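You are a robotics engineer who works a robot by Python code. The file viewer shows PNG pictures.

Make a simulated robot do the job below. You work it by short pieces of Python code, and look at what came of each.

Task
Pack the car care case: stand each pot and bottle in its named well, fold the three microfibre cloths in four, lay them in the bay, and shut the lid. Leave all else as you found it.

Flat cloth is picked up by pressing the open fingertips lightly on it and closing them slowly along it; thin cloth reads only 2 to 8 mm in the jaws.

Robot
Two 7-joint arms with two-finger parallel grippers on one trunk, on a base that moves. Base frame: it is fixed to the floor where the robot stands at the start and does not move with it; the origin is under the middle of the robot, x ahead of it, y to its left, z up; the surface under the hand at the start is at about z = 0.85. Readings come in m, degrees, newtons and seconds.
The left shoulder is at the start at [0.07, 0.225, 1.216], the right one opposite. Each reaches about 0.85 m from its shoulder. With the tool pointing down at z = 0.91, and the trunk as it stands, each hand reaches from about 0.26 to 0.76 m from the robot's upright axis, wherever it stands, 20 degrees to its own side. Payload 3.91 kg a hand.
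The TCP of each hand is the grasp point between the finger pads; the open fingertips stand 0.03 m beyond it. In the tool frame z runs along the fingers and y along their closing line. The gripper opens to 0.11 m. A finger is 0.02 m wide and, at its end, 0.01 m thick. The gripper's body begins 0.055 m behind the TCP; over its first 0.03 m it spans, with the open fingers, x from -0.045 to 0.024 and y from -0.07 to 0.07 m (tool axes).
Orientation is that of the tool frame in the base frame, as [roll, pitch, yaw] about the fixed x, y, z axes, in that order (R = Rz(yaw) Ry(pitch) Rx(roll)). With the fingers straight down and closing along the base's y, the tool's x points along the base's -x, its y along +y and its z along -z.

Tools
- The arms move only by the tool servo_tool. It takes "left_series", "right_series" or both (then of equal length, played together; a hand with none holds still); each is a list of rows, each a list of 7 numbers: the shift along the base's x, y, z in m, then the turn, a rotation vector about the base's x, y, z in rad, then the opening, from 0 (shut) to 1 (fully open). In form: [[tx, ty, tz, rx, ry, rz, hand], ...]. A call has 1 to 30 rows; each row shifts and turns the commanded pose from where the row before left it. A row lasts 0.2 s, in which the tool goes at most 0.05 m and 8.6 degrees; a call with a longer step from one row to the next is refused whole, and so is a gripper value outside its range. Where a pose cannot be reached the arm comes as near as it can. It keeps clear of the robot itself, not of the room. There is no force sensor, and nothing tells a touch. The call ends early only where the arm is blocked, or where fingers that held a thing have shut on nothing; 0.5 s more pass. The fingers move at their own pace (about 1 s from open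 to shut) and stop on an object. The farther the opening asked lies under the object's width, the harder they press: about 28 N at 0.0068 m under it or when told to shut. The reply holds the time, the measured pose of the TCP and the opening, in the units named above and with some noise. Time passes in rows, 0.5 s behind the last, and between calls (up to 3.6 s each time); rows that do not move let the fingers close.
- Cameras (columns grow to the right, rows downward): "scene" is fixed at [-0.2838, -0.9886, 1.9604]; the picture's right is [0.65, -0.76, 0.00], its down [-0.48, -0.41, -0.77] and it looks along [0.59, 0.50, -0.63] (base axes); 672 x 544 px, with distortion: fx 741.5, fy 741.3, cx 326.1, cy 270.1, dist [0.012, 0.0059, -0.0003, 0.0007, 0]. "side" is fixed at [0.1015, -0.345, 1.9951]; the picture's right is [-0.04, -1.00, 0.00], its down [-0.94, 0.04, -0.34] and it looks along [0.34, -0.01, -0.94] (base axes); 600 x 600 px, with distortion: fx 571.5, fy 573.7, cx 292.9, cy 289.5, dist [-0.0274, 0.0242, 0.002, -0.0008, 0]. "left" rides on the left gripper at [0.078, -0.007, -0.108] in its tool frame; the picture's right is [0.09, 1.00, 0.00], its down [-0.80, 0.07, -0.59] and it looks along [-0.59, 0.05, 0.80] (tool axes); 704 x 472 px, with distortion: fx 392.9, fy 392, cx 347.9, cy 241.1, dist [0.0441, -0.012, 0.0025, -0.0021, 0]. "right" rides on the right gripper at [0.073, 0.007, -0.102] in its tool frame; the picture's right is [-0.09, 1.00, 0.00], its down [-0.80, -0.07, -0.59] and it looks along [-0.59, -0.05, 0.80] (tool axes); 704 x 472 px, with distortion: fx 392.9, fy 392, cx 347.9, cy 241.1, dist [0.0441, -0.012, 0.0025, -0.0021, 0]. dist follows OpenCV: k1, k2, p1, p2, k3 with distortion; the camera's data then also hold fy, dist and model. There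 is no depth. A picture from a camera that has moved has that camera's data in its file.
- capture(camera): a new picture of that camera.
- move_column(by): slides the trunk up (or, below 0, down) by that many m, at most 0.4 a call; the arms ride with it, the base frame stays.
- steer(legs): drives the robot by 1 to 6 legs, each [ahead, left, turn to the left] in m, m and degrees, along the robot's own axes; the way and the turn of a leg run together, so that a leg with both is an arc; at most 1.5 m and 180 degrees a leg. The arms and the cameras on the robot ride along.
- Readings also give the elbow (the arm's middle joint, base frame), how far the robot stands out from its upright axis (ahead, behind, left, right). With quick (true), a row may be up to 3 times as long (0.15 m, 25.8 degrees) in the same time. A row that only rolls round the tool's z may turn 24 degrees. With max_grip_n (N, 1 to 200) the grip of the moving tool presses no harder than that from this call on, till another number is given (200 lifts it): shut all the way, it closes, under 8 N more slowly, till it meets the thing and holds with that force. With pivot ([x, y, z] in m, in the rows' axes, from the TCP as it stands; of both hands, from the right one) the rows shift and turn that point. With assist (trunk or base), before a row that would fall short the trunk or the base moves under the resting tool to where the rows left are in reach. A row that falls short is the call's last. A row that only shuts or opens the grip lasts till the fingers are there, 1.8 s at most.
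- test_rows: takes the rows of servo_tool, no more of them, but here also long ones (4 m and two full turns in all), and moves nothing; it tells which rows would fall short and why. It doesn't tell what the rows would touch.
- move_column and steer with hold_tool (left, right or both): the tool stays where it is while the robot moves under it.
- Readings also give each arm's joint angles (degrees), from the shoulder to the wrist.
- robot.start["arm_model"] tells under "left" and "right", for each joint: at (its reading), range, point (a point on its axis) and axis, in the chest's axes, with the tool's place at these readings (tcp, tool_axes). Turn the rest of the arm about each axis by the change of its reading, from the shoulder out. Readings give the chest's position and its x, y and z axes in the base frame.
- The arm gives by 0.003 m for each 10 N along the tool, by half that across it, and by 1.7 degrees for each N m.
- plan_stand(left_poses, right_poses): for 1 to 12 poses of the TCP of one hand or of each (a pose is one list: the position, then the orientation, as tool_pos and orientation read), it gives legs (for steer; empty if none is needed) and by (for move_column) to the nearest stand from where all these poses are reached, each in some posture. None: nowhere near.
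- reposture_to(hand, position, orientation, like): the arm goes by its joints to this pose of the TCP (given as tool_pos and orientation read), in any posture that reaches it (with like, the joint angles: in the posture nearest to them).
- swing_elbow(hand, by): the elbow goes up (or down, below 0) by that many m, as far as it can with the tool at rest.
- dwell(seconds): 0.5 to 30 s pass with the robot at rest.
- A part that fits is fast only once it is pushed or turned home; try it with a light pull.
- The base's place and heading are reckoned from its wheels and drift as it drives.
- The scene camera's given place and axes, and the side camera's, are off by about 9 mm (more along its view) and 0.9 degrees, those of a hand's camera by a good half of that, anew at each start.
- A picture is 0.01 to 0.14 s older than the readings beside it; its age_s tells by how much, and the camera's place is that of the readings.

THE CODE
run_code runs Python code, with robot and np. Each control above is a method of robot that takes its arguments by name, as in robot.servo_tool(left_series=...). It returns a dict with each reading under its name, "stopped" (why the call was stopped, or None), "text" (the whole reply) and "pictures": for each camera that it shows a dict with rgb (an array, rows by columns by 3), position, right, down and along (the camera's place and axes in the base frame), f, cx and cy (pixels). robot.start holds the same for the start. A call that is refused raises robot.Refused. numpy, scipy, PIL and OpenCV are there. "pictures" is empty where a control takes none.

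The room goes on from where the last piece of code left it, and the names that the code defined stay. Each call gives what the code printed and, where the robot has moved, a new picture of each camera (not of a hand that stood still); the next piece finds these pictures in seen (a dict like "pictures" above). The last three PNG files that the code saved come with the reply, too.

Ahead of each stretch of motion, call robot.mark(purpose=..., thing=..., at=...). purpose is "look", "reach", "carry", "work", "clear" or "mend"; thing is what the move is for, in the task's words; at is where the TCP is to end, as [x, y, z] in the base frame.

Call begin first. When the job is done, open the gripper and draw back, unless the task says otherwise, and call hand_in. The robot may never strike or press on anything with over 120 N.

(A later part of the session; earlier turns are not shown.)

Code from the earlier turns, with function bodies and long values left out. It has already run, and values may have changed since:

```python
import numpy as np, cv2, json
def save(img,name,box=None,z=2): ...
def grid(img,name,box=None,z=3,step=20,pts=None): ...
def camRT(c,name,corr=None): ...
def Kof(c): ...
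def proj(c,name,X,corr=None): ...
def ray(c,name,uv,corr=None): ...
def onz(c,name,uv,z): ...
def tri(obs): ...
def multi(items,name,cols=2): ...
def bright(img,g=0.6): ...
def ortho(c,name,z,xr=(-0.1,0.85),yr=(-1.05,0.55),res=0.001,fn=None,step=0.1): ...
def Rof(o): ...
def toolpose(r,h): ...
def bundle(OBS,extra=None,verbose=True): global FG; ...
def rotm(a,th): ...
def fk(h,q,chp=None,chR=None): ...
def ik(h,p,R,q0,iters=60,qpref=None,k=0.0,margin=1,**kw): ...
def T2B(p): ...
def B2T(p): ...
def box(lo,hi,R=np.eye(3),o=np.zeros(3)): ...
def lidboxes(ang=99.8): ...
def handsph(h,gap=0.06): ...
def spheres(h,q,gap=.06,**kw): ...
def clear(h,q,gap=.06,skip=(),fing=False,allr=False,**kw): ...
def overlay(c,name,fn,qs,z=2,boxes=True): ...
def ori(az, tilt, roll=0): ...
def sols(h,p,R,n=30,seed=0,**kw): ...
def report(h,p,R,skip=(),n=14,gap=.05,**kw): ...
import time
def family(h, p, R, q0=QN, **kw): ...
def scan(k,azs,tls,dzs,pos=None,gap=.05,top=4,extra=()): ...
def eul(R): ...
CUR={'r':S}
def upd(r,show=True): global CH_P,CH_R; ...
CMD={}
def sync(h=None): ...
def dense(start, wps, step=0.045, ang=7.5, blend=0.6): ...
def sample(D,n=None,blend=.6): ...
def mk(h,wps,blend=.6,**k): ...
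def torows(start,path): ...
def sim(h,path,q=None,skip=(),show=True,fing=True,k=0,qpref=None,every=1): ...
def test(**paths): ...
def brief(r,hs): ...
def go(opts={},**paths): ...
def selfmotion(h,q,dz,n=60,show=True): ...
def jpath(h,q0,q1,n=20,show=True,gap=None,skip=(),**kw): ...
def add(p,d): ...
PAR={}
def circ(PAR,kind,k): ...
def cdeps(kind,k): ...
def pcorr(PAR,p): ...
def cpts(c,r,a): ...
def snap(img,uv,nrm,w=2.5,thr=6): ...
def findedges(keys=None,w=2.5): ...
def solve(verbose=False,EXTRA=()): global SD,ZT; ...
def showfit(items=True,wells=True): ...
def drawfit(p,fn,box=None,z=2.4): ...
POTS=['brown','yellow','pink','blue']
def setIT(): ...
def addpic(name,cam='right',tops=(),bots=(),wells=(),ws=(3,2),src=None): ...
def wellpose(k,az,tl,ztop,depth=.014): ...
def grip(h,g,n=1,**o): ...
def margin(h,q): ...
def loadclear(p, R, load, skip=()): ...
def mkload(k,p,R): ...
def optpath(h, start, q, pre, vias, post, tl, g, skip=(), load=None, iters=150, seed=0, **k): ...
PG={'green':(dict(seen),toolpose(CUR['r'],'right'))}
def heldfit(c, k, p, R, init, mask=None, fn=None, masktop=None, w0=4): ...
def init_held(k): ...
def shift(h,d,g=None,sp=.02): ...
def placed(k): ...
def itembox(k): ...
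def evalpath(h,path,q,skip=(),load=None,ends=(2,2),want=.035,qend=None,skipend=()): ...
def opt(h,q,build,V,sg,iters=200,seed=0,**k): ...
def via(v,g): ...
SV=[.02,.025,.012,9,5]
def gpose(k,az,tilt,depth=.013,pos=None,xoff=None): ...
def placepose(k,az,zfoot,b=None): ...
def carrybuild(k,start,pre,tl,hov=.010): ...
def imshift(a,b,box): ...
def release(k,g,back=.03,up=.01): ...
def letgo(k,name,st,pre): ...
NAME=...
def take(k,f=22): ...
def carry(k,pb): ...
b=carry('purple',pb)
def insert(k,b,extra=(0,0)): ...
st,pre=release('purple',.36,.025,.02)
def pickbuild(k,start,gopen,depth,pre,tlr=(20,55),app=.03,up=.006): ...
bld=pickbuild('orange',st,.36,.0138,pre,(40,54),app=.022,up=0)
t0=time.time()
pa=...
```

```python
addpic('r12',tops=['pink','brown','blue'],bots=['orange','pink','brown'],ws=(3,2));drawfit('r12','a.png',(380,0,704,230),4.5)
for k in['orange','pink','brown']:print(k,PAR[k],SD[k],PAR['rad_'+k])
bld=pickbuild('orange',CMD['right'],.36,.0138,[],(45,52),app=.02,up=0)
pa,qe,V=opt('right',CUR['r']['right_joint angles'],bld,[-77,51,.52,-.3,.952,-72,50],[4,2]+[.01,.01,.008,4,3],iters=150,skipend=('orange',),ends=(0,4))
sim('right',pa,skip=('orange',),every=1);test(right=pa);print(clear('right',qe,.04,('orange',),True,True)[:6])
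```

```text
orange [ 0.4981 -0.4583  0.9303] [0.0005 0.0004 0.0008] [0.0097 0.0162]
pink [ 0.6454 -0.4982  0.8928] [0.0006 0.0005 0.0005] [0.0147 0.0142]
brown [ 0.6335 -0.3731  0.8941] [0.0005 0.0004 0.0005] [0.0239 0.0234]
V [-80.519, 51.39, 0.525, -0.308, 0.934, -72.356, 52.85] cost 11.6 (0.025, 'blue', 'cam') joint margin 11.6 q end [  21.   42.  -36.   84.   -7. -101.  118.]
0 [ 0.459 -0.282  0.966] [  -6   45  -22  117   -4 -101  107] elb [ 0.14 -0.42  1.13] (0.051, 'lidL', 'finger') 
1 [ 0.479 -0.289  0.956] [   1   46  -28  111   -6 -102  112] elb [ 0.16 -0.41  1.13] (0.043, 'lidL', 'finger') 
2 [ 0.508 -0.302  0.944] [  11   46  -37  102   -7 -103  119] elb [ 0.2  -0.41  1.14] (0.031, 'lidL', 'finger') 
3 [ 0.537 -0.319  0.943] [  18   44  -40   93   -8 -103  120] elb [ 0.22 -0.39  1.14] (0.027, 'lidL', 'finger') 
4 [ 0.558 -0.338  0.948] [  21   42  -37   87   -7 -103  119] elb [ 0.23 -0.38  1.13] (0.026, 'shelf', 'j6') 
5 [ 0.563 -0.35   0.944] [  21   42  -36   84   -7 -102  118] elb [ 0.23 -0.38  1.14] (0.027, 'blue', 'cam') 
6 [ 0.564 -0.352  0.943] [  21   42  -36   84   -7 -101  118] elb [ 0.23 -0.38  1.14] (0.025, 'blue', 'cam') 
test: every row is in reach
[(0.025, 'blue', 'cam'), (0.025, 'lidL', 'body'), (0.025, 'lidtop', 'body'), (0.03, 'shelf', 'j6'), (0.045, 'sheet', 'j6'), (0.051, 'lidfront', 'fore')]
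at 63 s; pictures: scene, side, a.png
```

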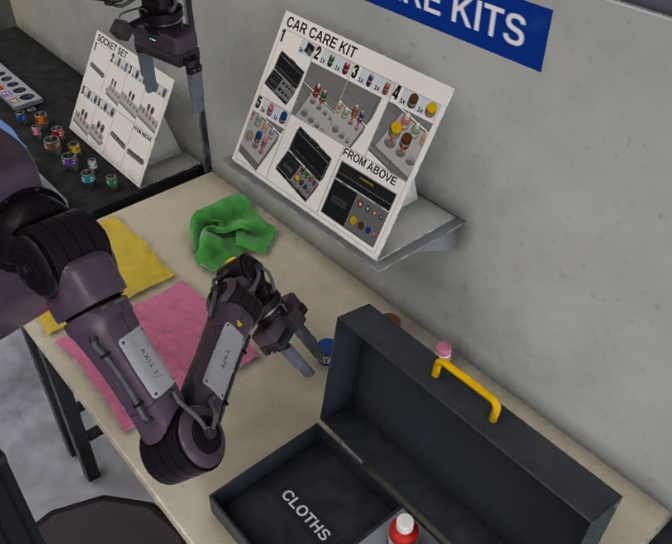

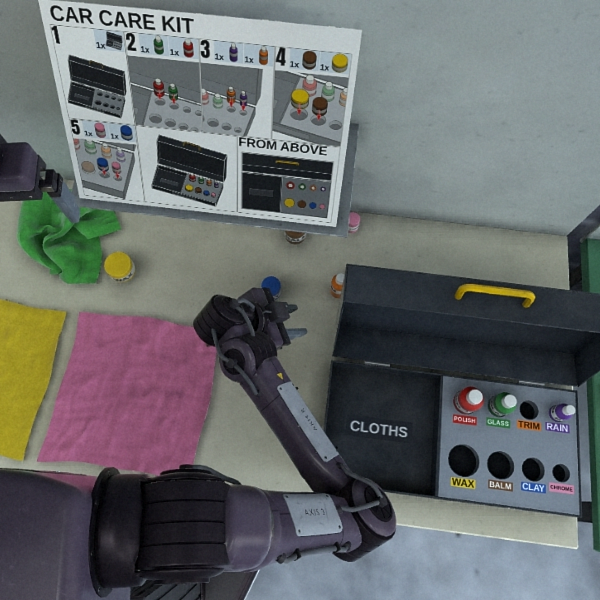

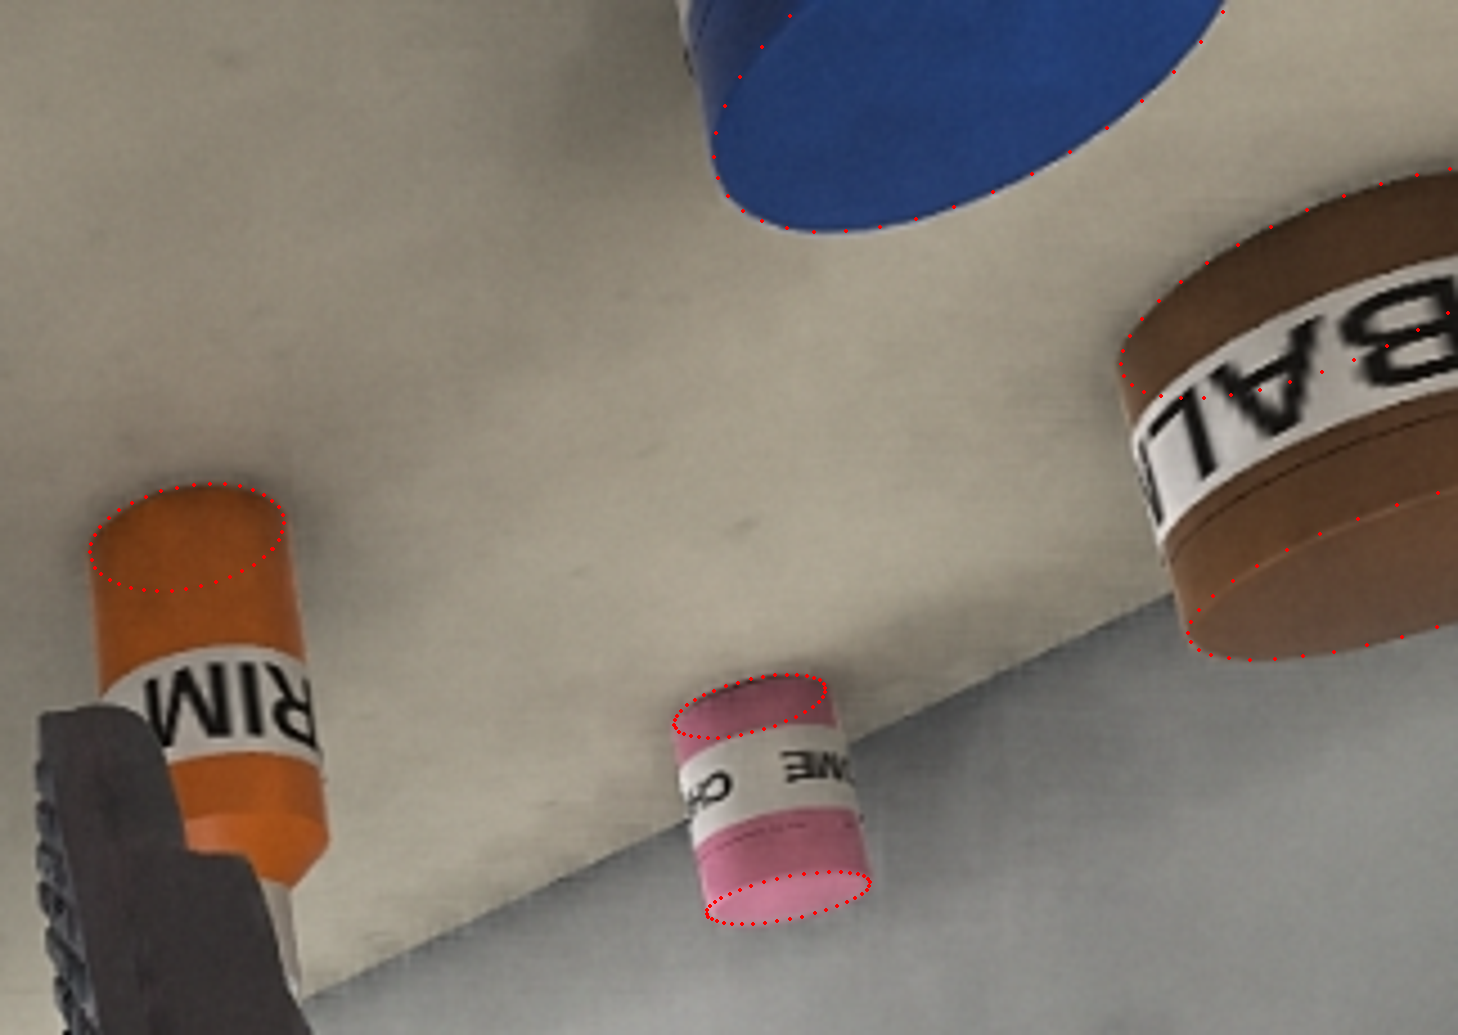

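```python
def fingclear(k,path,start):
    x,y,z=PAR[k];rt,rb=PAR['rad_'+k];pot=k in POTS;w=[];prev=start
    for cur in path:
        m=9
        for f in(.25,.5,.75,1):
            p=prev[0]*(1-f)+cur[0]*f;R=cur[1];g=cur[2]*.11
            F=np.array([[a,s*(g/2+t),zz] for a in(-.01,0,.01) for s in(-1,1) for t in(0,.005,.01) for zz in np.arange(.03,-.05,-.005)])@R.T+p
            rr=np.hypot(F[:,0]-x,F[:,1]-y)
            for r_,z_ in ([(rt,z)] if pot else [(rt,z),(rb,z-.02)]):
                m=min(m,np.hypot(np.maximum(rr-r_,0),np.maximum(F[:,2]-z_,0)).min())
        w.append(round(m*1000));prev=cur
    return w
bld=pickbuild('orange',CMD['right'],.38,.0138,[],(45,52),app=.024,up=0)
pa=bld([-80,51.4,.535,-.303,.945,-74,52])
w=fingclear('orange',pa,CMD['right']);e=evalpath('right',pa,CUR['r']['right_joint angles'],skip=('orange',),ends=(0,0));print(w,e[1:])
if min(w)>=6 and e[1][0]>=.02:
    robot.mark(purpose='reach',thing=NAME['orange'],at=pa[-1][0].tolist());r=go(right=pa)
    c0=robot.capture(camera='right')['pictures']
    addpic('r13',tops=['orange','pink'],bots=['pink'],src=c0,ws=(3,2));drawfit('r13','a.png',(250,0,704,240),3.5)
    p,R=toolpose(r,'right');print('cap in tool',(PAR['orange']-p)@R,PAR['orange'],PAR['rad_orange'])
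```

```text
[96, 75, 47, 22, 12, 9, 8] ((0.023, 'shelf', 'j6'), 10.5, array([  20.819 ,   42.0285,  -36.3092,   84.4509,   -7.2694, -101.1081,  118.0374]))
right T [ 0.5637 -0.3513  0.9427] err mm [0.  0.5 0. ] deg 0.1 gap 0.0425 q [  20   42  -36   86   -6 -102  117] elb [ 0.23 -0.39  1.14] (0.026, 'lidL', 'body')
t 64.4 chest [0.0047, -0.0022, 1.3458] stopped None {"right joints allow a turn about the tool's z of": [120.0, -110.0]}
cap in tool [-0.0026 -0.0003  0.0221] [ 0.4979 -0.4584  0.9309] [0.0096 0.016 ]
at 64 s; pictures: scene, right, side, a.png
```

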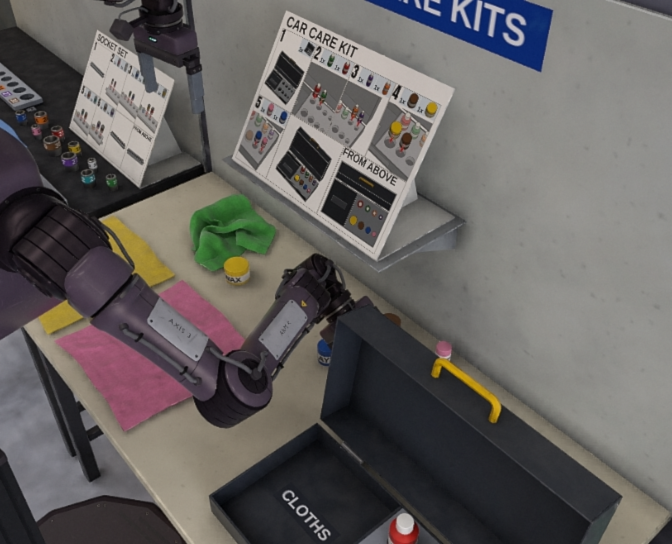

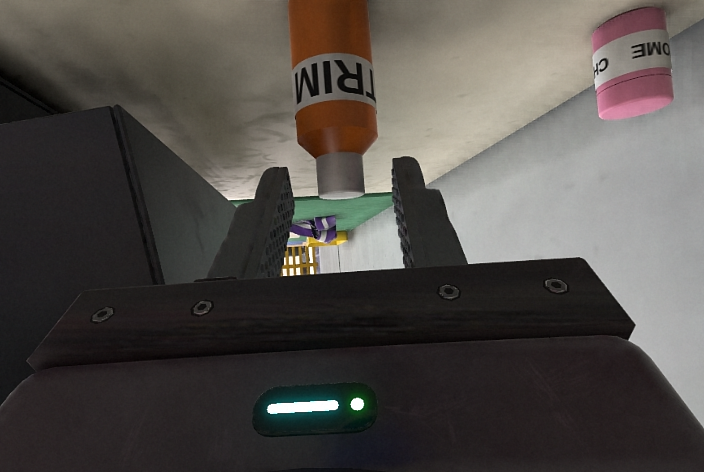

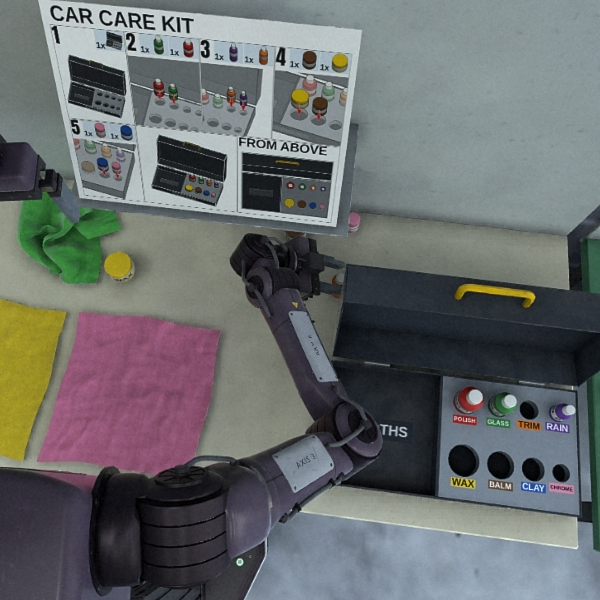

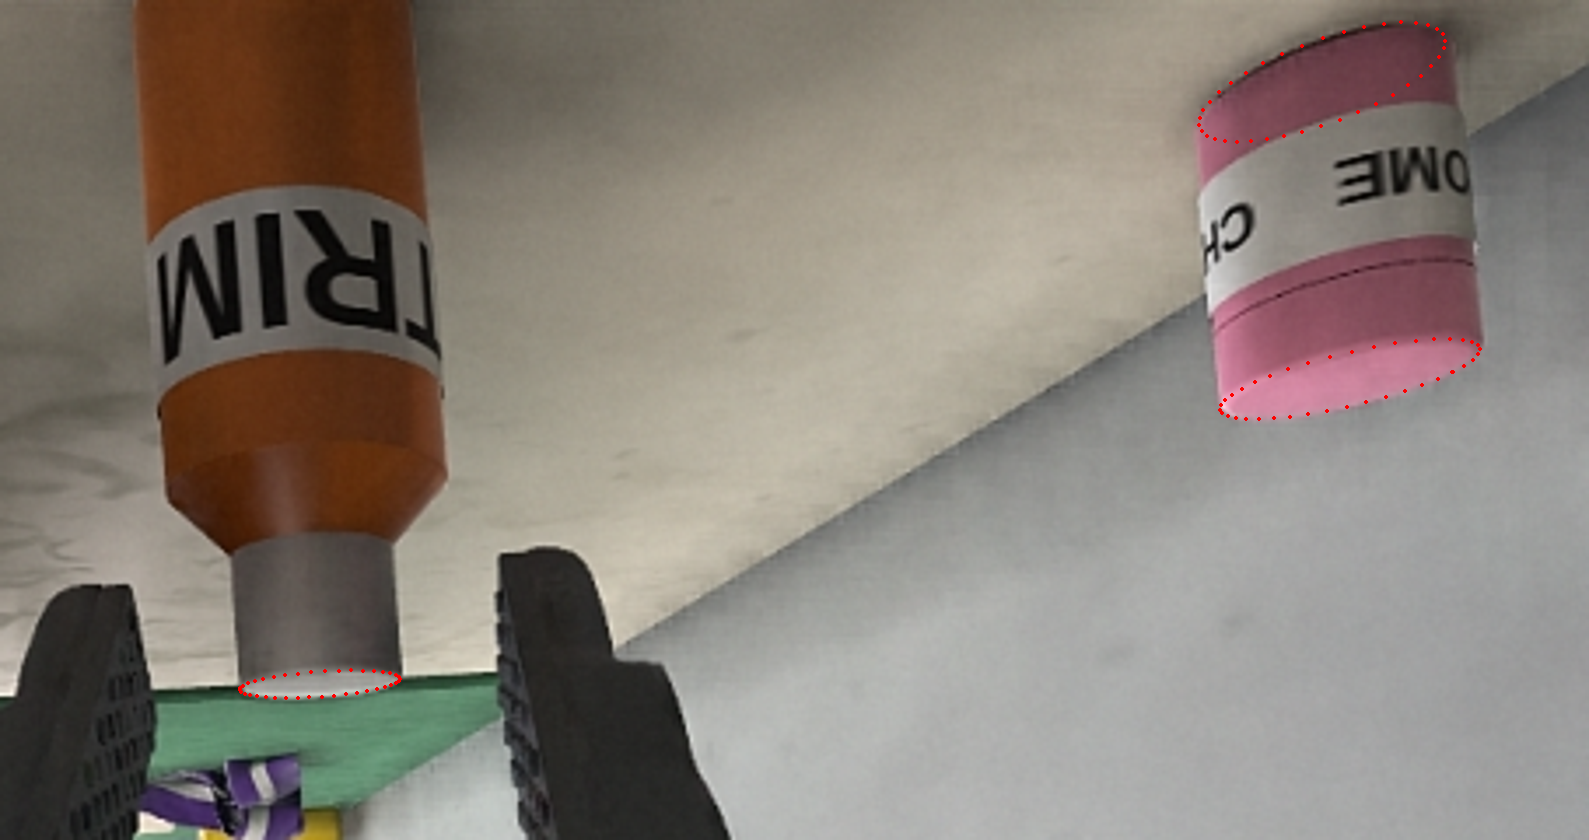

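```python
pg,Rg,load,tl=take('orange')
bld=carrybuild('orange',CMD['right'],[(pg+T2B([-.003,.012,.008]),Rg,0,.02)],tl)
t0=time.time()
pb,qe,V=opt('right',CUR['r']['right_joint angles'],bld,[-42,.53,-.295,.955,-74,.44,-.27,.985,-60,.355,-.33,1.01,-55,.31,-.50,1.025,-55,.27,-.70,1.03,-45],[6]+[.015,.02,.01,7]*5,iters=500,skip=('orange',),load=load,ends=(4,3))
print(time.time()-t0);sim('right',pb,skip=('orange',),every=1);test(right=pb)
print([loadclear(p,R,load,('orange',))[:2] for p,R,g in pb])
```

```text
right T [ 0.5639 -0.3518  0.943 ] err mm [0.1 0.  0.3] deg 0.1 gap 0.0186 q [  20   42  -36   86   -6 -102  117] elb [ 0.23 -0.39  1.14] (0.025, 'lidL', 'body')
t 65.8 chest [0.0045, -0.0022, 1.3458] stopped None {"right joints allow a turn about the tool's z of": [120.0, -110.0]}
V [-36.532, 0.499, -0.326, 0.939, -69.94, 0.459, -0.272, 0.992, -59.83, 0.365, -0.331, 1.012, -61.327, 0.287, -0.497, 0.999, -44.187, 0.245, -0.716, 1.028, -46.038] cost 18.1 (0.026, 'blue', 'cam') joint margin 5.3 q end [-30. 111. -74.  83.  42. -20. 150.]
17.91392183303833
0 [ 0.563 -0.349  0.944] [  21   42  -37   85   -6 -102  117] elb [ 0.23 -0.38  1.14] (0.026, 'blue', 'cam') 
1 [ 0.55  -0.34   0.947] [  19   43  -37   89   -6 -102  117] elb [ 0.23 -0.39  1.14] (0.029, 'shelf', 'j6') 
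2 [ 0.517 -0.328  0.946] [  13   48  -38   99   -6 -102  119] elb [ 0.2  -0.41  1.14] (0.015, 'lidL', 'finger') 
3 [ 0.487 -0.308  0.958] [   9   52  -40  108   -6 -103  120] elb [ 0.19 -0.43  1.16] (0.027, 'lidL', 'finger') 
4 [ 0.463 -0.287  0.981] [   7   55  -40  117   -6 -106  120] elb [ 0.18 -0.44  1.17] (0.048, 'lidL', 'finger') 
5 [ 0.432 -0.29   0.997] [   1   60  -38  125   -4 -107  120] elb [ 0.17 -0.46  1.19] (0.044, 'lidL', 'finger') 
6 [ 0.396 -0.312  1.005] [ -10   68  -34  132    2 -105  121] elb [ 0.15 -0.48  1.22] (0.038, 'lidL', 'finger') 
7 [ 0.364 -0.341  1.01 ] [ -24   81  -29  137   15 -100  120] elb [ 0.15 -0.5   1.29] (0.037, 'lidL', 'finger') 
8 [ 0.342 -0.379  1.008] [-38  98 -31 139  41 -90 113] elb [ 0.19 -0.5   1.36] (0.057, 'lidL', 'finger') 
9 [ 0.324 -0.419  1.005] [-37 106 -46 138  61 -78 105] elb [ 0.21 -0.49  1.39] (0.078, 'lidL', 'body') 
10 [ 0.305 -0.46   1.002] [-27 111 -65 135  58 -66 112] elb [ 0.2  -0.49  1.42] (0.081, 'bayL', 'cam') 
11 [ 0.289 -0.501  1.001] [-28 115 -72 131  60 -56 117] elb [ 0.21 -0.48  1.44] (0.078, 'bayF', 'cam') 
12 [ 0.278 -0.544  1.005] [-29 118 -76 126  57 -50 126] elb [ 0.22 -0.47  1.45] (0.069, 'red', 'finger') 
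13 [ 0.27  -0.587  1.011] [-30 120 -80 120  55 -44 134] elb [ 0.22 -0.47  1.46] (0.053, 'red', 'finger') 
14 [ 0.261 -0.631  1.017] [-30 120 -82 114  53 -40 141] elb [ 0.22 -0.47  1.46] (0.058, 'red', 'finger') 
15 [ 0.254 -0.674  1.022] [-31 119 -85 106  52 -35 147] elb [ 0.22 -0.47  1.45] (0.07, 'green', 'finger') 
16 [ 0.258 -0.71   1.025] [-31 117 -85  99  51 -31 151] elb [ 0.21 -0.47  1.45] (0.068, 'green', 'finger') 
17 [ 0.29  -0.728  1.021] [-30 116 -82  92  47 -27 152] elb [ 0.21 -0.48  1.44] (0.045, 'green', 'finger') 
18 [ 0.325 -0.739  1.013] [-30 114 -77  86  44 -22 152] elb [ 0.21 -0.48  1.43] (0.035, 'green', 'finger') 
19 [ 0.339 -0.742  1.004] [-30 111 -74  83  42 -20 151] elb [ 0.21 -0.48  1.42] (0.03, 'green', 'finger') 
20 [ 0.34  -0.743  1.001] [-30 111 -74  83  42 -20 150] elb [ 0.2  -0.49  1.42] (0.029, 'green', 'finger') 
test: every row is in reach
[(0.002, 'table'), (0.004, 'table'), (0.003, 'table'), (0.015, 'table'), (0.039, 'table'), (0.045, 'lidL'), (0.025, 'lidL'), (0.021, 'bayL'), (0.022, 'bayL'), (0.05, 'bayL'), (0.06, 'table'), (0.055, 'tray'), (0.021, 'tray'), (0.023, 'tray'), (0.028, 'tray'), (0.034, 'tray'), (0.037, 'tray'), (0.029, 'green'), (0.021, 'green'), (0.015, 'tray'), (0.013, 'tray')]
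at 66 s; pictures: scene, right, side
```

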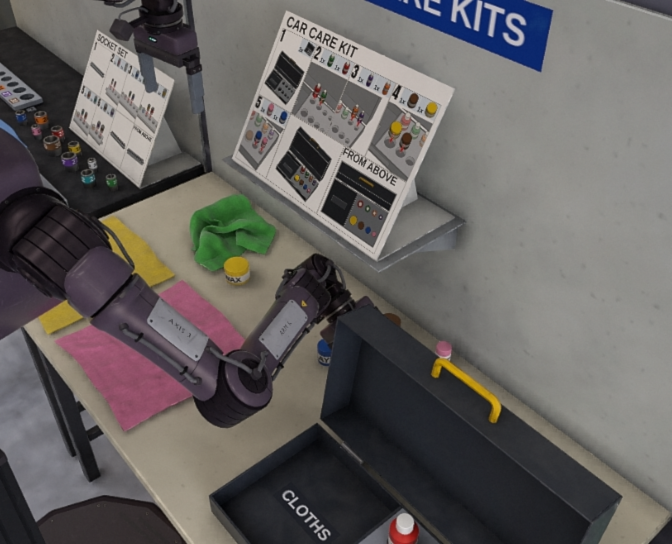

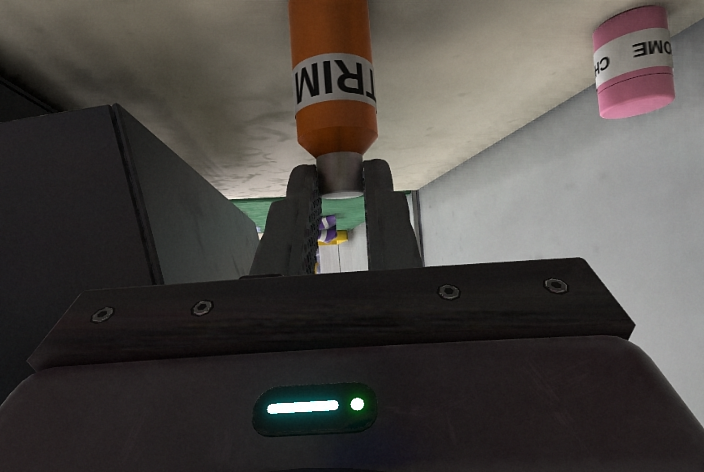

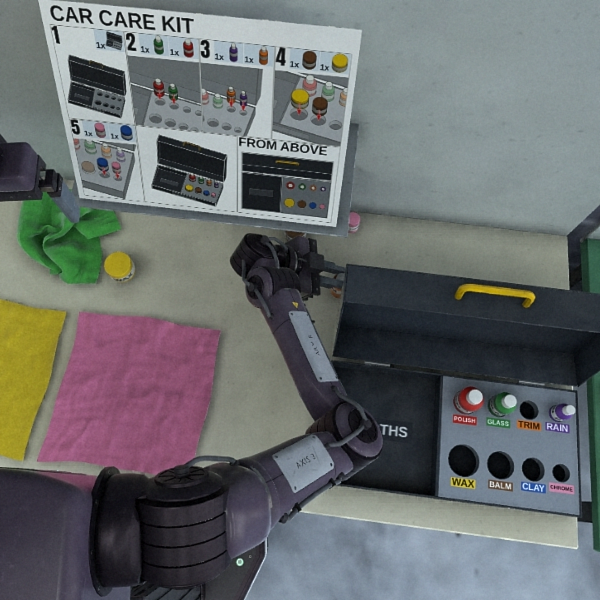

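```python
def evalpath(h,path,q,skip=(),load=None,ends=(2,2),want=.035,qend=None,skipend=()):
    q=np.array(q,float);c=0;wc=(9,);wm=99;n=len(path)
    for i,(p,R,g) in enumerate(path):
        q0=q;q,e=ik(h,p,R,q,iters=8);mid=ends[0]<=i<n-ends[1]
        cl=clear(h,q,max(g*.11,.03),skip if mid else tuple(skip)+tuple(skipend),mid);m=margin(h,q).min()
        if load is not None and mid:
            lc=loadclear(p,R,load,skip);cl=min(cl,(round(lc[0]+.012,3),)+lc[1:])
        c+=max(0,want-cl[0])**2*3e4+max(0,9-m)**2*.05+e*500+np.abs(q-q0).max()**2*.001+max(0,3-q[1])**2*.01+max(0,q[1]-62)**2*.01;wc=min(wc,cl);wm=min(wm,m)
    if qend is not None: c+=qend(q)
    return c+n*.5,wc,round(float(wm),1),q
bld=carrybuild('orange',CMD['right'],[(pg+T2B([-.002,.012,.009]),Rg,0,.02),via([.53,-.30,.957,-76,tl],0)],tl)
for s,V0 in enumerate([[-45,.42,-.25,.975,-50,.355,-.33,1.0,-50,.32,-.50,1.015,-60,.27,-.70,1.03,-50],[-50,.43,-.25,.975,-80,.35,-.33,1.0,-95,.32,-.50,1.015,-90,.27,-.70,1.03,-60],[-45,.45,-.22,.975,-30,.36,-.3,1.0,-10,.33,-.50,1.015,-40,.27,-.70,1.03,-50]]):
    pb,qe,V=opt('right',CUR['r']['right_joint angles'],bld,V0,[6]+[.015,.02,.01,9]*4,iters=350,seed=s,skip=('orange',),load=load,ends=(4,3))
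```

```text
V [-59.416, 0.407, -0.302, 1.022, -59.012, 0.353, -0.357, 1.004, -73.525, 0.3, -0.502, 0.986, -99.423, 0.281, -0.728, 1.078, -82.866] cost 29.7 (0.023, 'shelf', 'j6') joint margin 6.4 q end [ -2.  12.  77.  92. -15. -51.  10.]
V [-60.473, 0.438, -0.281, 1.022, -56.708, 0.362, -0.35, 1.007, -72.707, 0.311, -0.496, 0.995, -97.48, 0.289, -0.733, 1.041, -78.377] cost 28.7 (0.023, 'shelf', 'j6') joint margin 6.3 q end [-10.  15.  72.  92. -16. -50.  22.]
V [-59.835, 0.488, -0.268, 0.998, -8.607, 0.337, -0.281, 1.005, -33.041, 0.292, -0.541, 1.005, -77.601, 0.259, -0.719, 1.019, -47.841] cost 68.9 (0.024, 'shelf', 'j6') joint margin 1.0 q end [-32.  26.  62.  92. -21. -43.  54.]
at 66 s; pictures: none, as the robot has not moved
```

```python
for az in(-60,-54,-48):
    pb=bld([az,0.438,-0.281,1.015,-56.7,0.362,-0.35,1.007,-72.7,0.311,-0.496,1.0,-95,0.275,-0.725,1.035,-70])
    e=evalpath('right',pb,CUR['r']['right_joint angles'],skip=('orange',),load=load,ends=(4,3))
    q,_=ik('right',pb[-1][0]-[0,0,.029],pb[-1][1],e[3]);print(az,e[1:],clear('right',q,.04,('orange',),True,True)[:4])
pb=bld([-54,0.438,-0.281,1.015,-56.7,0.362,-0.35,1.007,-72.7,0.311,-0.496,1.0,-95,0.275,-0.725,1.035,-70])
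sim('right',pb,skip=('orange',),every=1);test(right=pb);print([loadclear(p,R,load,('orange',))[:2] for p,R,g in pb])
```

```text
-60 ((0.024, 'lidL', 'finger'), 4.7, array([-12.7284,  16.08  ,  71.1956,  91.9007, -18.187 , -48.7289,  26.5506])) [(0.007, 'green', 'finger'), (0.021, 'purple', 'finger'), (0.028, 'red', 'cam'), (0.049, 'tray', 'cam')]
-54 ((0.023, 'shelf', 'j6'), 4.4, array([-11.4326,  16.472 ,  76.1625,  90.2226, -28.3637, -46.1891,  25.4893])) [(0.006, 'green', 'finger'), (0.018, 'purple', 'finger'), (0.029, 'red', 'body'), (0.049, 'tray', 'cam')]
-48 ((0.024, 'shelf', 'j6'), 4.7, array([-10.2316,  17.7939,  80.7128,  87.619 , -37.8785, -43.8457,  24.0308])) [(0.005, 'green', 'finger'), (0.016, 'purple', 'finger'), (0.029, 'red', 'body'), (0.049, 'tray', 'cam')]
0 [ 0.563 -0.349  0.944] [  21   42  -37   85   -6 -102  117] elb [ 0.23 -0.38  1.14] (0.027, 'blue', 'cam') 
1 [ 0.556 -0.335  0.95 ] [  20   42  -37   88   -6 -104  117] elb [ 0.23 -0.38  1.14] (0.023, 'shelf', 'j6') 
2 [ 0.533 -0.31   0.959] [  18   44  -39   96   -6 -107  118] elb [ 0.22 -0.39  1.14] (0.027, 'shelf', 'j6') 
3 [ 0.501 -0.295  0.976] [  12   48  -39  107   -6 -108  118] elb [ 0.2  -0.41  1.14] (0.041, 'lidL', 'finger') 
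4 [ 0.466 -0.288  0.997] [   6   54  -37  118   -6 -108  117] elb [ 0.18 -0.44  1.16] (0.047, 'lidL', 'finger') 
5 [ 0.432 -0.293  1.01 ] [  -1   61  -35  127   -3 -107  118] elb [ 0.16 -0.46  1.19] (0.042, 'lidL', 'finger') 
6 [ 0.399 -0.317  1.011] [ -10   65  -30  131    3 -108  118] elb [ 0.14 -0.48  1.21] (0.032, 'lidL', 'finger') 
7 [ 0.37  -0.348  1.008] [ -22   70  -24  132   14 -109  117] elb [ 0.13 -0.49  1.24] (0.031, 'lidL', 'finger') 
8 [ 0.35  -0.386  1.005] [ -35   73  -15  132   28 -108  111] elb [ 0.12 -0.5   1.26] (0.035, 'lidL', 'body') 
9 [ 0.335 -0.427  1.003] [ -48   74   -5  129   43 -107  102] elb [ 0.11 -0.5   1.28] (0.034, 'lidL', 'body') 
10 [ 0.321 -0.469  1.002] [ -56   71    4  126   54 -105   92] elb [ 0.09 -0.5   1.28] (0.046, 'lidL', 'body') 
11 [ 0.309 -0.511  1.003] [ -62   64   12  122   60 -100   80] elb [ 0.05 -0.5   1.27] (0.072, 'lidfront', 'body') 
12 [ 0.302 -0.554  1.009] [-59  49  20 121  61 -88  61] elb [-0.01 -0.46  1.23] (0.049, 'red', 'finger') 
13 [ 0.295 -0.597  1.015] [-47  24  32 119  48 -73  40] elb [-0.05 -0.37  1.15] (0.036, 'red', 'finger') 
14 [ 0.288 -0.64   1.022] [-34   9  50 116  23 -64  33] elb [-0.03 -0.3   1.1 ] (0.045, 'red', 'finger') 
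15 [ 0.282 -0.682  1.028] [-24   6  65 111   1 -60  31] elb [ 0.01 -0.28  1.07] (0.055, 'green', 'finger') 
16 [ 0.285 -0.717  1.031] [-17   9  75 105 -14 -56  29] elb [ 0.04 -0.29  1.06] (0.057, 'green', 'finger') 
17 [ 0.308 -0.731  1.024] [-14  12  77  99 -23 -53  28] elb [ 0.06 -0.3   1.06] (0.046, 'green', 'finger') 
18 [ 0.334 -0.737  1.013] [-12  15  77  93 -28 -49  27] elb [ 0.07 -0.32  1.07] (0.039, 'green', 'finger') 
19 [ 0.343 -0.739  1.004] [-11  16  76  91 -29 -47  26] elb [ 0.07 -0.32  1.07] (0.033, 'green', 'finger') 
20 [ 0.344 -0.739  1.001] [-11  16  76  90 -28 -46  25] elb [ 0.07 -0.32  1.07] (0.031, 'green', 'finger') 
test: every row is in reach
[(0.002, 'table'), (0.008, 'table'), (0.017, 'table'), (0.033, 'table'), (0.048, 'lidL'), (0.043, 'lidL'), (0.019, 'lidL'), (0.02, 'bayL'), (0.025, 'bayL'), (0.055, 'bayB'), (0.059, 'table'), (0.042, 'tray'), (0.021, 'tray'), (0.024, 'red'), (0.03, 'red'), (0.036, 'green'), (0.036, 'green'), (0.025, 'green'), (0.023, 'green'), (0.015, 'tray'), (0.013, 'tray')]
at 66 s; pictures: scene, side
```

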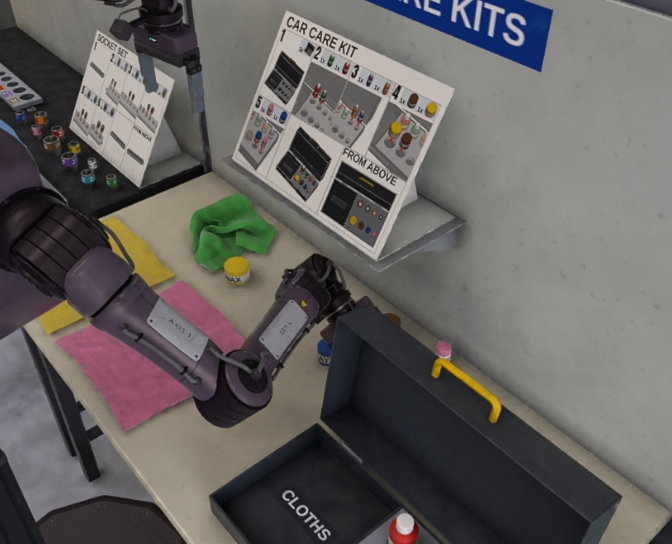

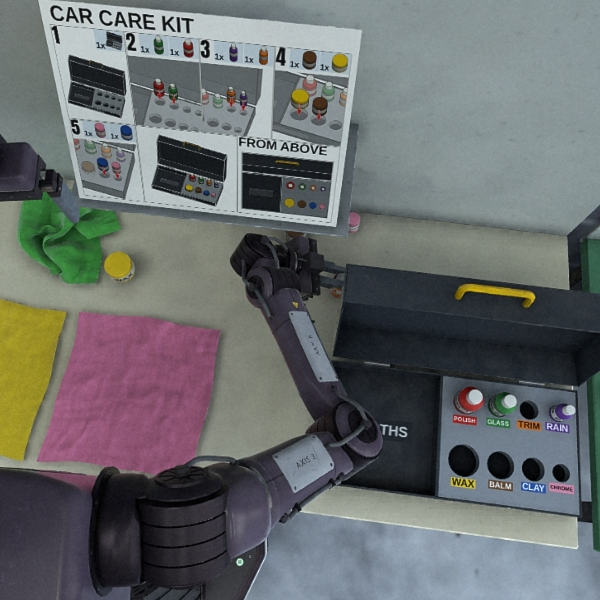

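```python
def carrybuild2(k,start,pre,tl,dt=14,hov=.010):
    def b(V):
        pw,Rw=placepose(k,V[0],PAR['ZW'][0]+hov)
        return sample(dense(start,list(pre)+[via([*V[i:i+4],np.clip(V[i+4],tl-dt,tl)],0) for i in range(1,len(V),5)]+[(pw+[0,0,.012],Rw,0),(pw,Rw,0,.02)]))
    return b
bld=carrybuild2('orange',CMD['right'],[(pg+T2B([-.002,.012,.009]),Rg,0,.02),via([.53,-.30,.957,-76,tl],0)],tl)
pb,qe,V=opt('right',CUR['r']['right_joint angles'],bld,[-57,.435,-.275,.995,-62,40,.35,-.34,1.005,-72,37,.31,-.5,1.01,-85,37,.275,-.715,1.03,-68,48],[0]+[.012,.02,.008,7,2]*4,iters=300,skip=('orange',),load=load,ends=(4,3))
sim('right',pb,skip=('orange',),every=1);test(right=pb);print([loadclear(p,R,load,('orange',))[:2] for p,R,g in pb])
```

```text
V [-57.0, 0.411, -0.292, 1.005, -61.027, 35.452, 0.355, -0.34, 1.014, -75.346, 37.32, 0.318, -0.501, 1.008, -85.11, 40.797, 0.272, -0.714, 1.031, -69.672, 47.488] cost 20.2 (0.023, 'shelf', 'j6') joint margin 7.6 q end [-14.  17.  73.  91. -24. -47.  29.]
0 [ 0.563 -0.349  0.944] [  21   42  -37   85   -6 -102  117] elb [ 0.23 -0.38  1.14] (0.027, 'blue', 'cam') 
1 [ 0.555 -0.334  0.951] [  20   42  -37   88   -6 -104  117] elb [ 0.23 -0.38  1.13] (0.023, 'shelf', 'j6') 
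2 [ 0.53  -0.309  0.959] [  16   43  -37   96   -6 -107  118] elb [ 0.22 -0.39  1.13] (0.027, 'shelf', 'j6') 
3 [ 0.492 -0.298  0.972] [   7   46  -31  108   -4 -107  113] elb [ 0.18 -0.41  1.13] (0.038, 'lidL', 'finger') 
4 [ 0.451 -0.295  0.989] [  -7   47  -21  121   -1 -105  106] elb [ 0.14 -0.42  1.14] (0.042, 'lidL', 'finger') 
5 [ 0.412 -0.299  1.002] [ -20   48  -11  130    3 -104  100] elb [ 0.09 -0.43  1.15] (0.042, 'lidL', 'finger') 
6 [ 0.381 -0.319  1.009] [ -29   48   -4  135    7 -105   99] elb [ 0.06 -0.44  1.16] (0.039, 'lidL', 'finger') 
7 [ 0.357 -0.349  1.012] [ -38   47    4  136   12 -104   98] elb [ 0.03 -0.45  1.17] (0.046, 'lidL', 'finger') 
8 [ 0.344 -0.39   1.012] [ -46   44   13  136   15 -101   93] elb [ 0.   -0.44  1.18] (0.033, 'lidL', 'body') 
9 [ 0.333 -0.433  1.011] [-50  38  20 134  17 -96  87] elb [-0.02 -0.43  1.18] (0.042, 'lidL', 'body') 
10 [ 0.323 -0.477  1.009] [-51  32  27 131  17 -92  79] elb [-0.04 -0.4   1.17] (0.06, 'lidL', 'body') 
11 [ 0.313 -0.521  1.011] [-49  24  34 128  16 -86  70] elb [-0.06 -0.37  1.16] (0.071, 'lidfront', 'body') 
12 [ 0.304 -0.564  1.015] [-43  15  43 125  11 -79  58] elb [-0.06 -0.33  1.13] (0.045, 'red', 'finger') 
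13 [ 0.295 -0.608  1.02 ] [-34   8  54 121   2 -72  47] elb [-0.04 -0.29  1.09] (0.038, 'red', 'finger') 
14 [ 0.285 -0.652  1.024] [-24   5  65 115  -9 -67  39] elb [ 0.   -0.27  1.07] (0.048, 'red', 'finger') 
15 [ 0.28  -0.693  1.028] [-18   8  74 109 -18 -62  35] elb [ 0.03 -0.28  1.06] (0.055, 'green', 'finger') 
16 [ 0.298 -0.72   1.024] [-15  12  76 102 -23 -57  33] elb [ 0.05 -0.3   1.07] (0.045, 'green', 'finger') 
17 [ 0.33  -0.734  1.014] [-14  15  74  95 -24 -51  30] elb [ 0.06 -0.32  1.07] (0.037, 'green', 'finger') 
18 [ 0.344 -0.738  1.004] [-14  17  73  92 -24 -47  29] elb [ 0.06 -0.32  1.07] (0.033, 'green', 'finger') 
19 [ 0.345 -0.738  1.001] [-14  17  73  91 -24 -47  29] elb [ 0.06 -0.32  1.07] (0.031, 'green', 'finger') 
test: every row is in reach
[(0.002, 'table'), (0.008, 'table'), (0.016, 'table'), (0.028, 'table'), (0.042, 'table'), (0.048, 'lidL'), (0.042, 'bayL'), (0.022, 'bayL'), (0.024, 'bayL'), (0.052, 'bayL'), (0.063, 'table'), (0.049, 'tray'), (0.023, 'tray'), (0.024, 'red'), (0.034, 'red'), (0.038, 'tray'), (0.024, 'green'), (0.02, 'green'), (0.015, 'tray'), (0.013, 'tray')]
at 66 s; pictures: scene, side
```

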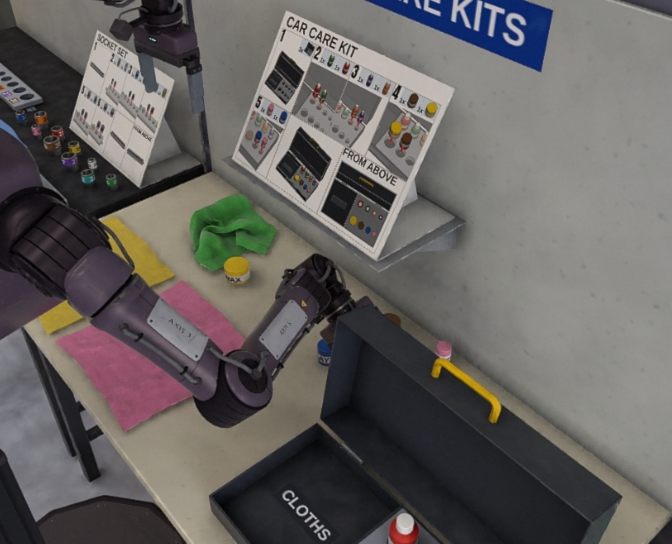

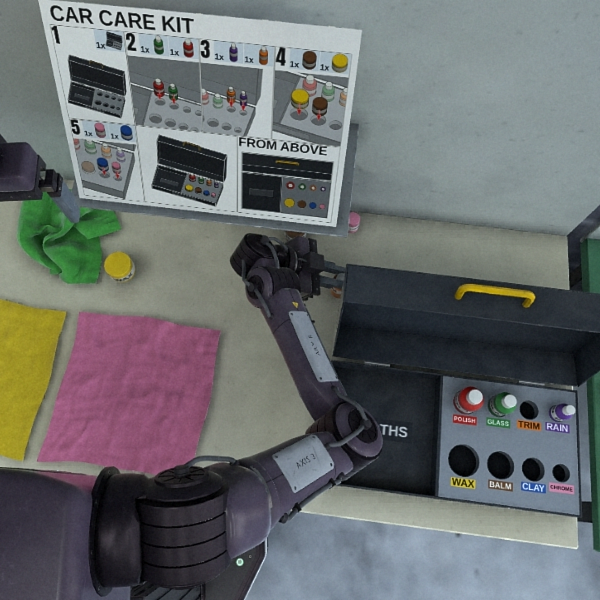

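```python
robot.mark(purpose='carry',thing=NAME['orange'],at=(pb[-1][0]-[0,0,.029]).tolist())
r=go(right=pb)
c=robot.capture(camera='right')['pictures']['right']
pts=np.concatenate([proj(c,'right',cpts(*circ(PAR,'well',k),np.linspace(0,6.28,40))) for k in ['blue','pink','purple','orange']])
grid(bright(c['rgb'],.7),'a.png',(0,0,460,220),3.6,0,pts)
A=PG['orange'][0]['right']['rgb'];multi([(A,(260,0,420,220),4,10),(c['rgb'],(260,0,420,220),4,10)],'b.png')
print(imshift(A,c['rgb'],(300,45,372,108)))
```

```text
right T [ 0.3442 -0.7385  1.0016] err mm [-0.7 -0.   0.7] deg 0.3 gap 0.0183 q [-20  19  70  92 -24 -46  37] elb [ 0.04 -0.34  1.08] (0.05, 'red', 'cam')
t 70.1 chest [0.0026, -0.0032, 1.3462] stopped None {"right joints allow a turn about the tool's z of": [360.0, -260.0]}
[-0.0775 -0.1149]
at 70 s; pictures: scene, right, side, a.png, b.png
```

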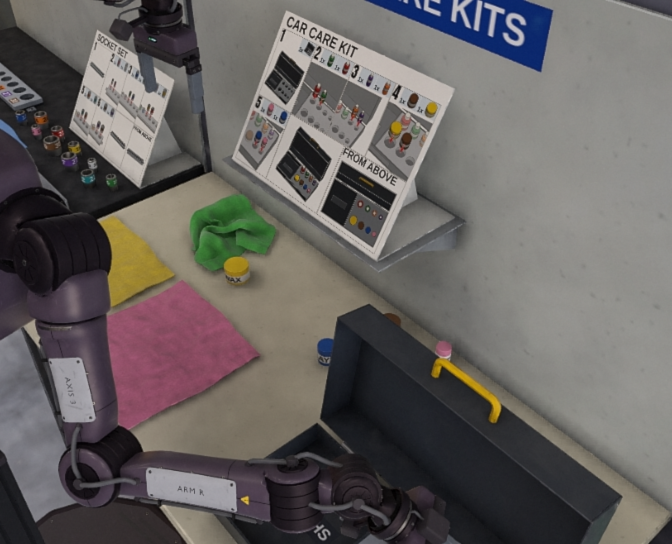

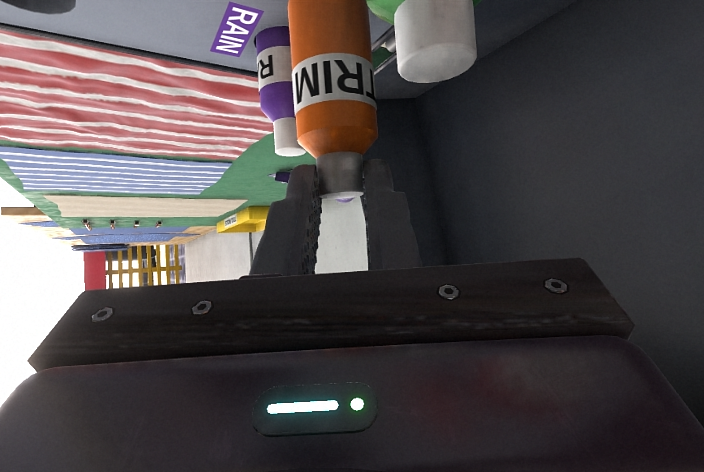

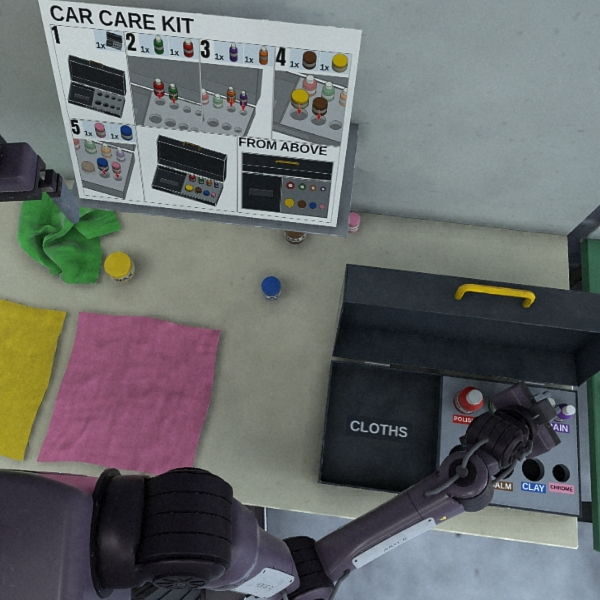

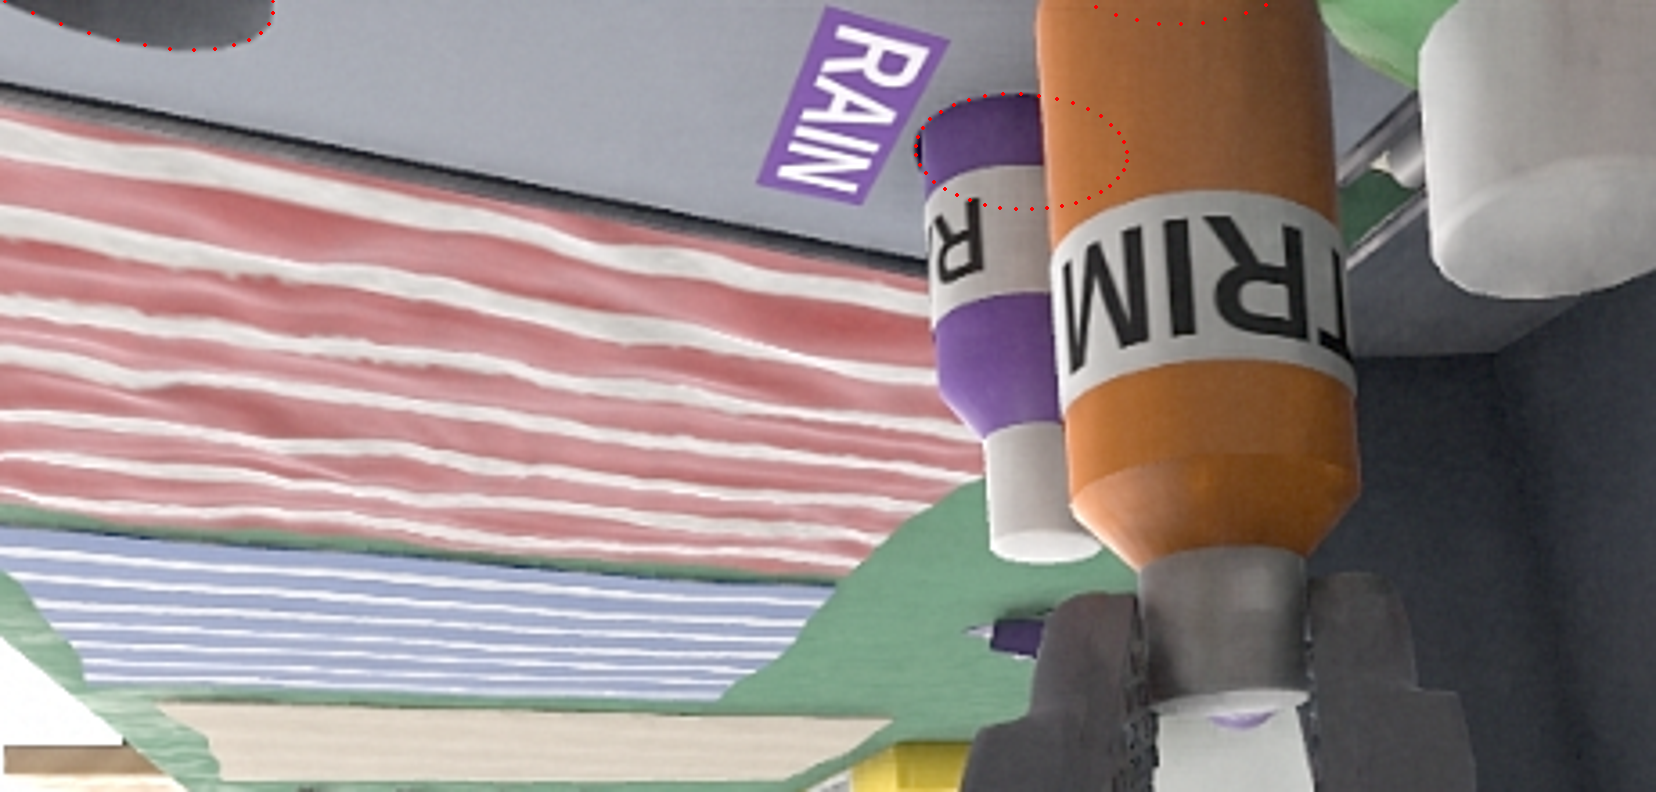

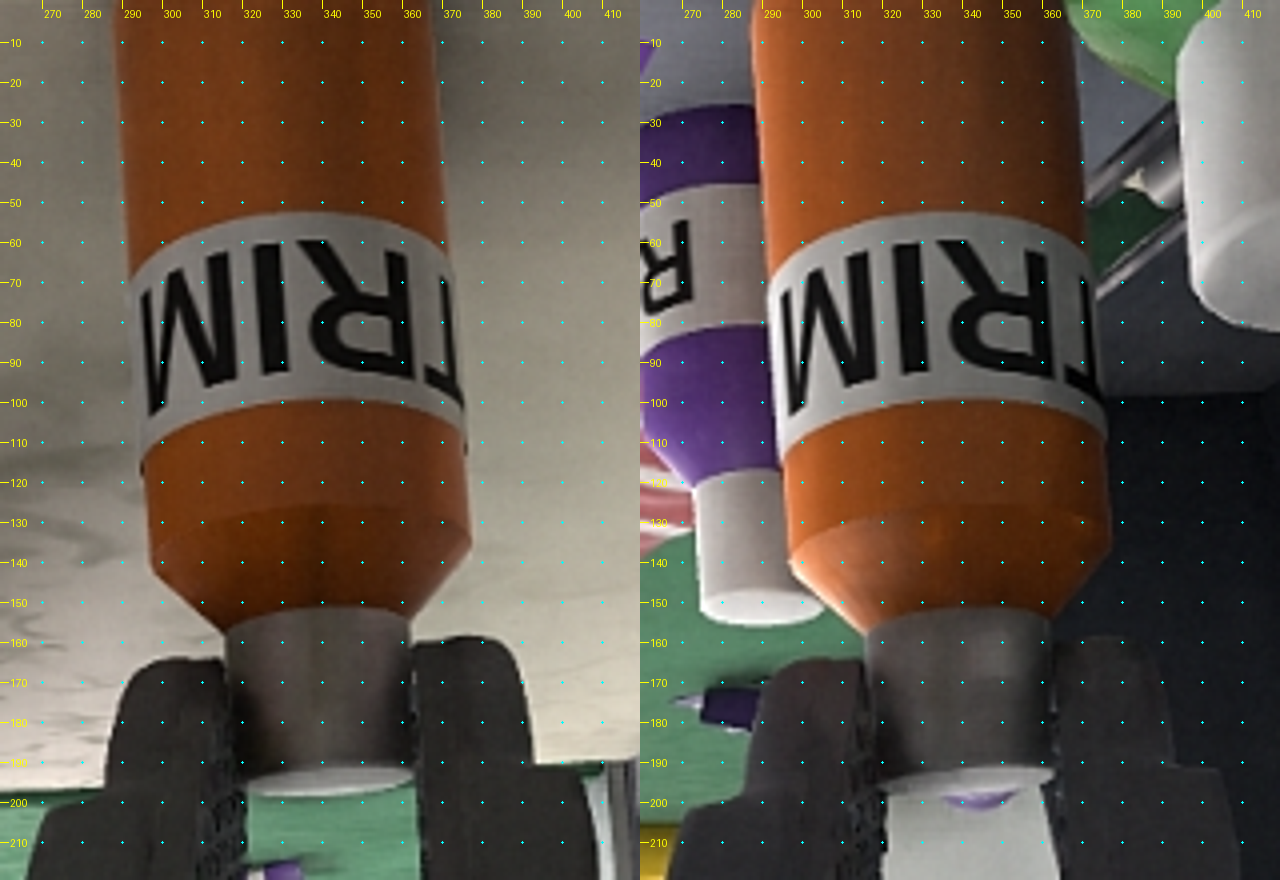

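```python
b=init_held('orange');p0,R0_=PG['orange'][1];cy=((PAR['orange']-p0)@R0_)[1];b=(b[0]-[0,cy*.7,0],b[1]);print(cy)
ok=insert('orange',b)
```

```text
-0.00038531574563957055
dx [ 0.001  -0.0002]
right T [ 0.3461 -0.7385  0.9866] err mm [ 0.1 -0.1  1.3] deg 0.5 gap 0.0183 q [-20  19  68  90 -22 -44  36] elb [ 0.04 -0.34  1.08] (0.042, 'red', 'cam')
t 71.8 chest [0.0028, -0.0034, 1.3462] stopped None {"right joints allow a turn about the tool's z of": [360.0, -260.0]}
right T [ 0.346  -0.7382  0.9718] err mm [0.  0.2 1.7] deg 0.3 gap 0.0183 q [-20  18  67  88 -20 -42  35] elb [ 0.04 -0.34  1.08] (0.031, 'red', 'body')
t 73.1 chest [0.0028, -0.0032, 1.3462] stopped None {"right joints allow a turn about the tool's z of": [360.0, -260.0]}
at 73 s; pictures: scene, right, side
```

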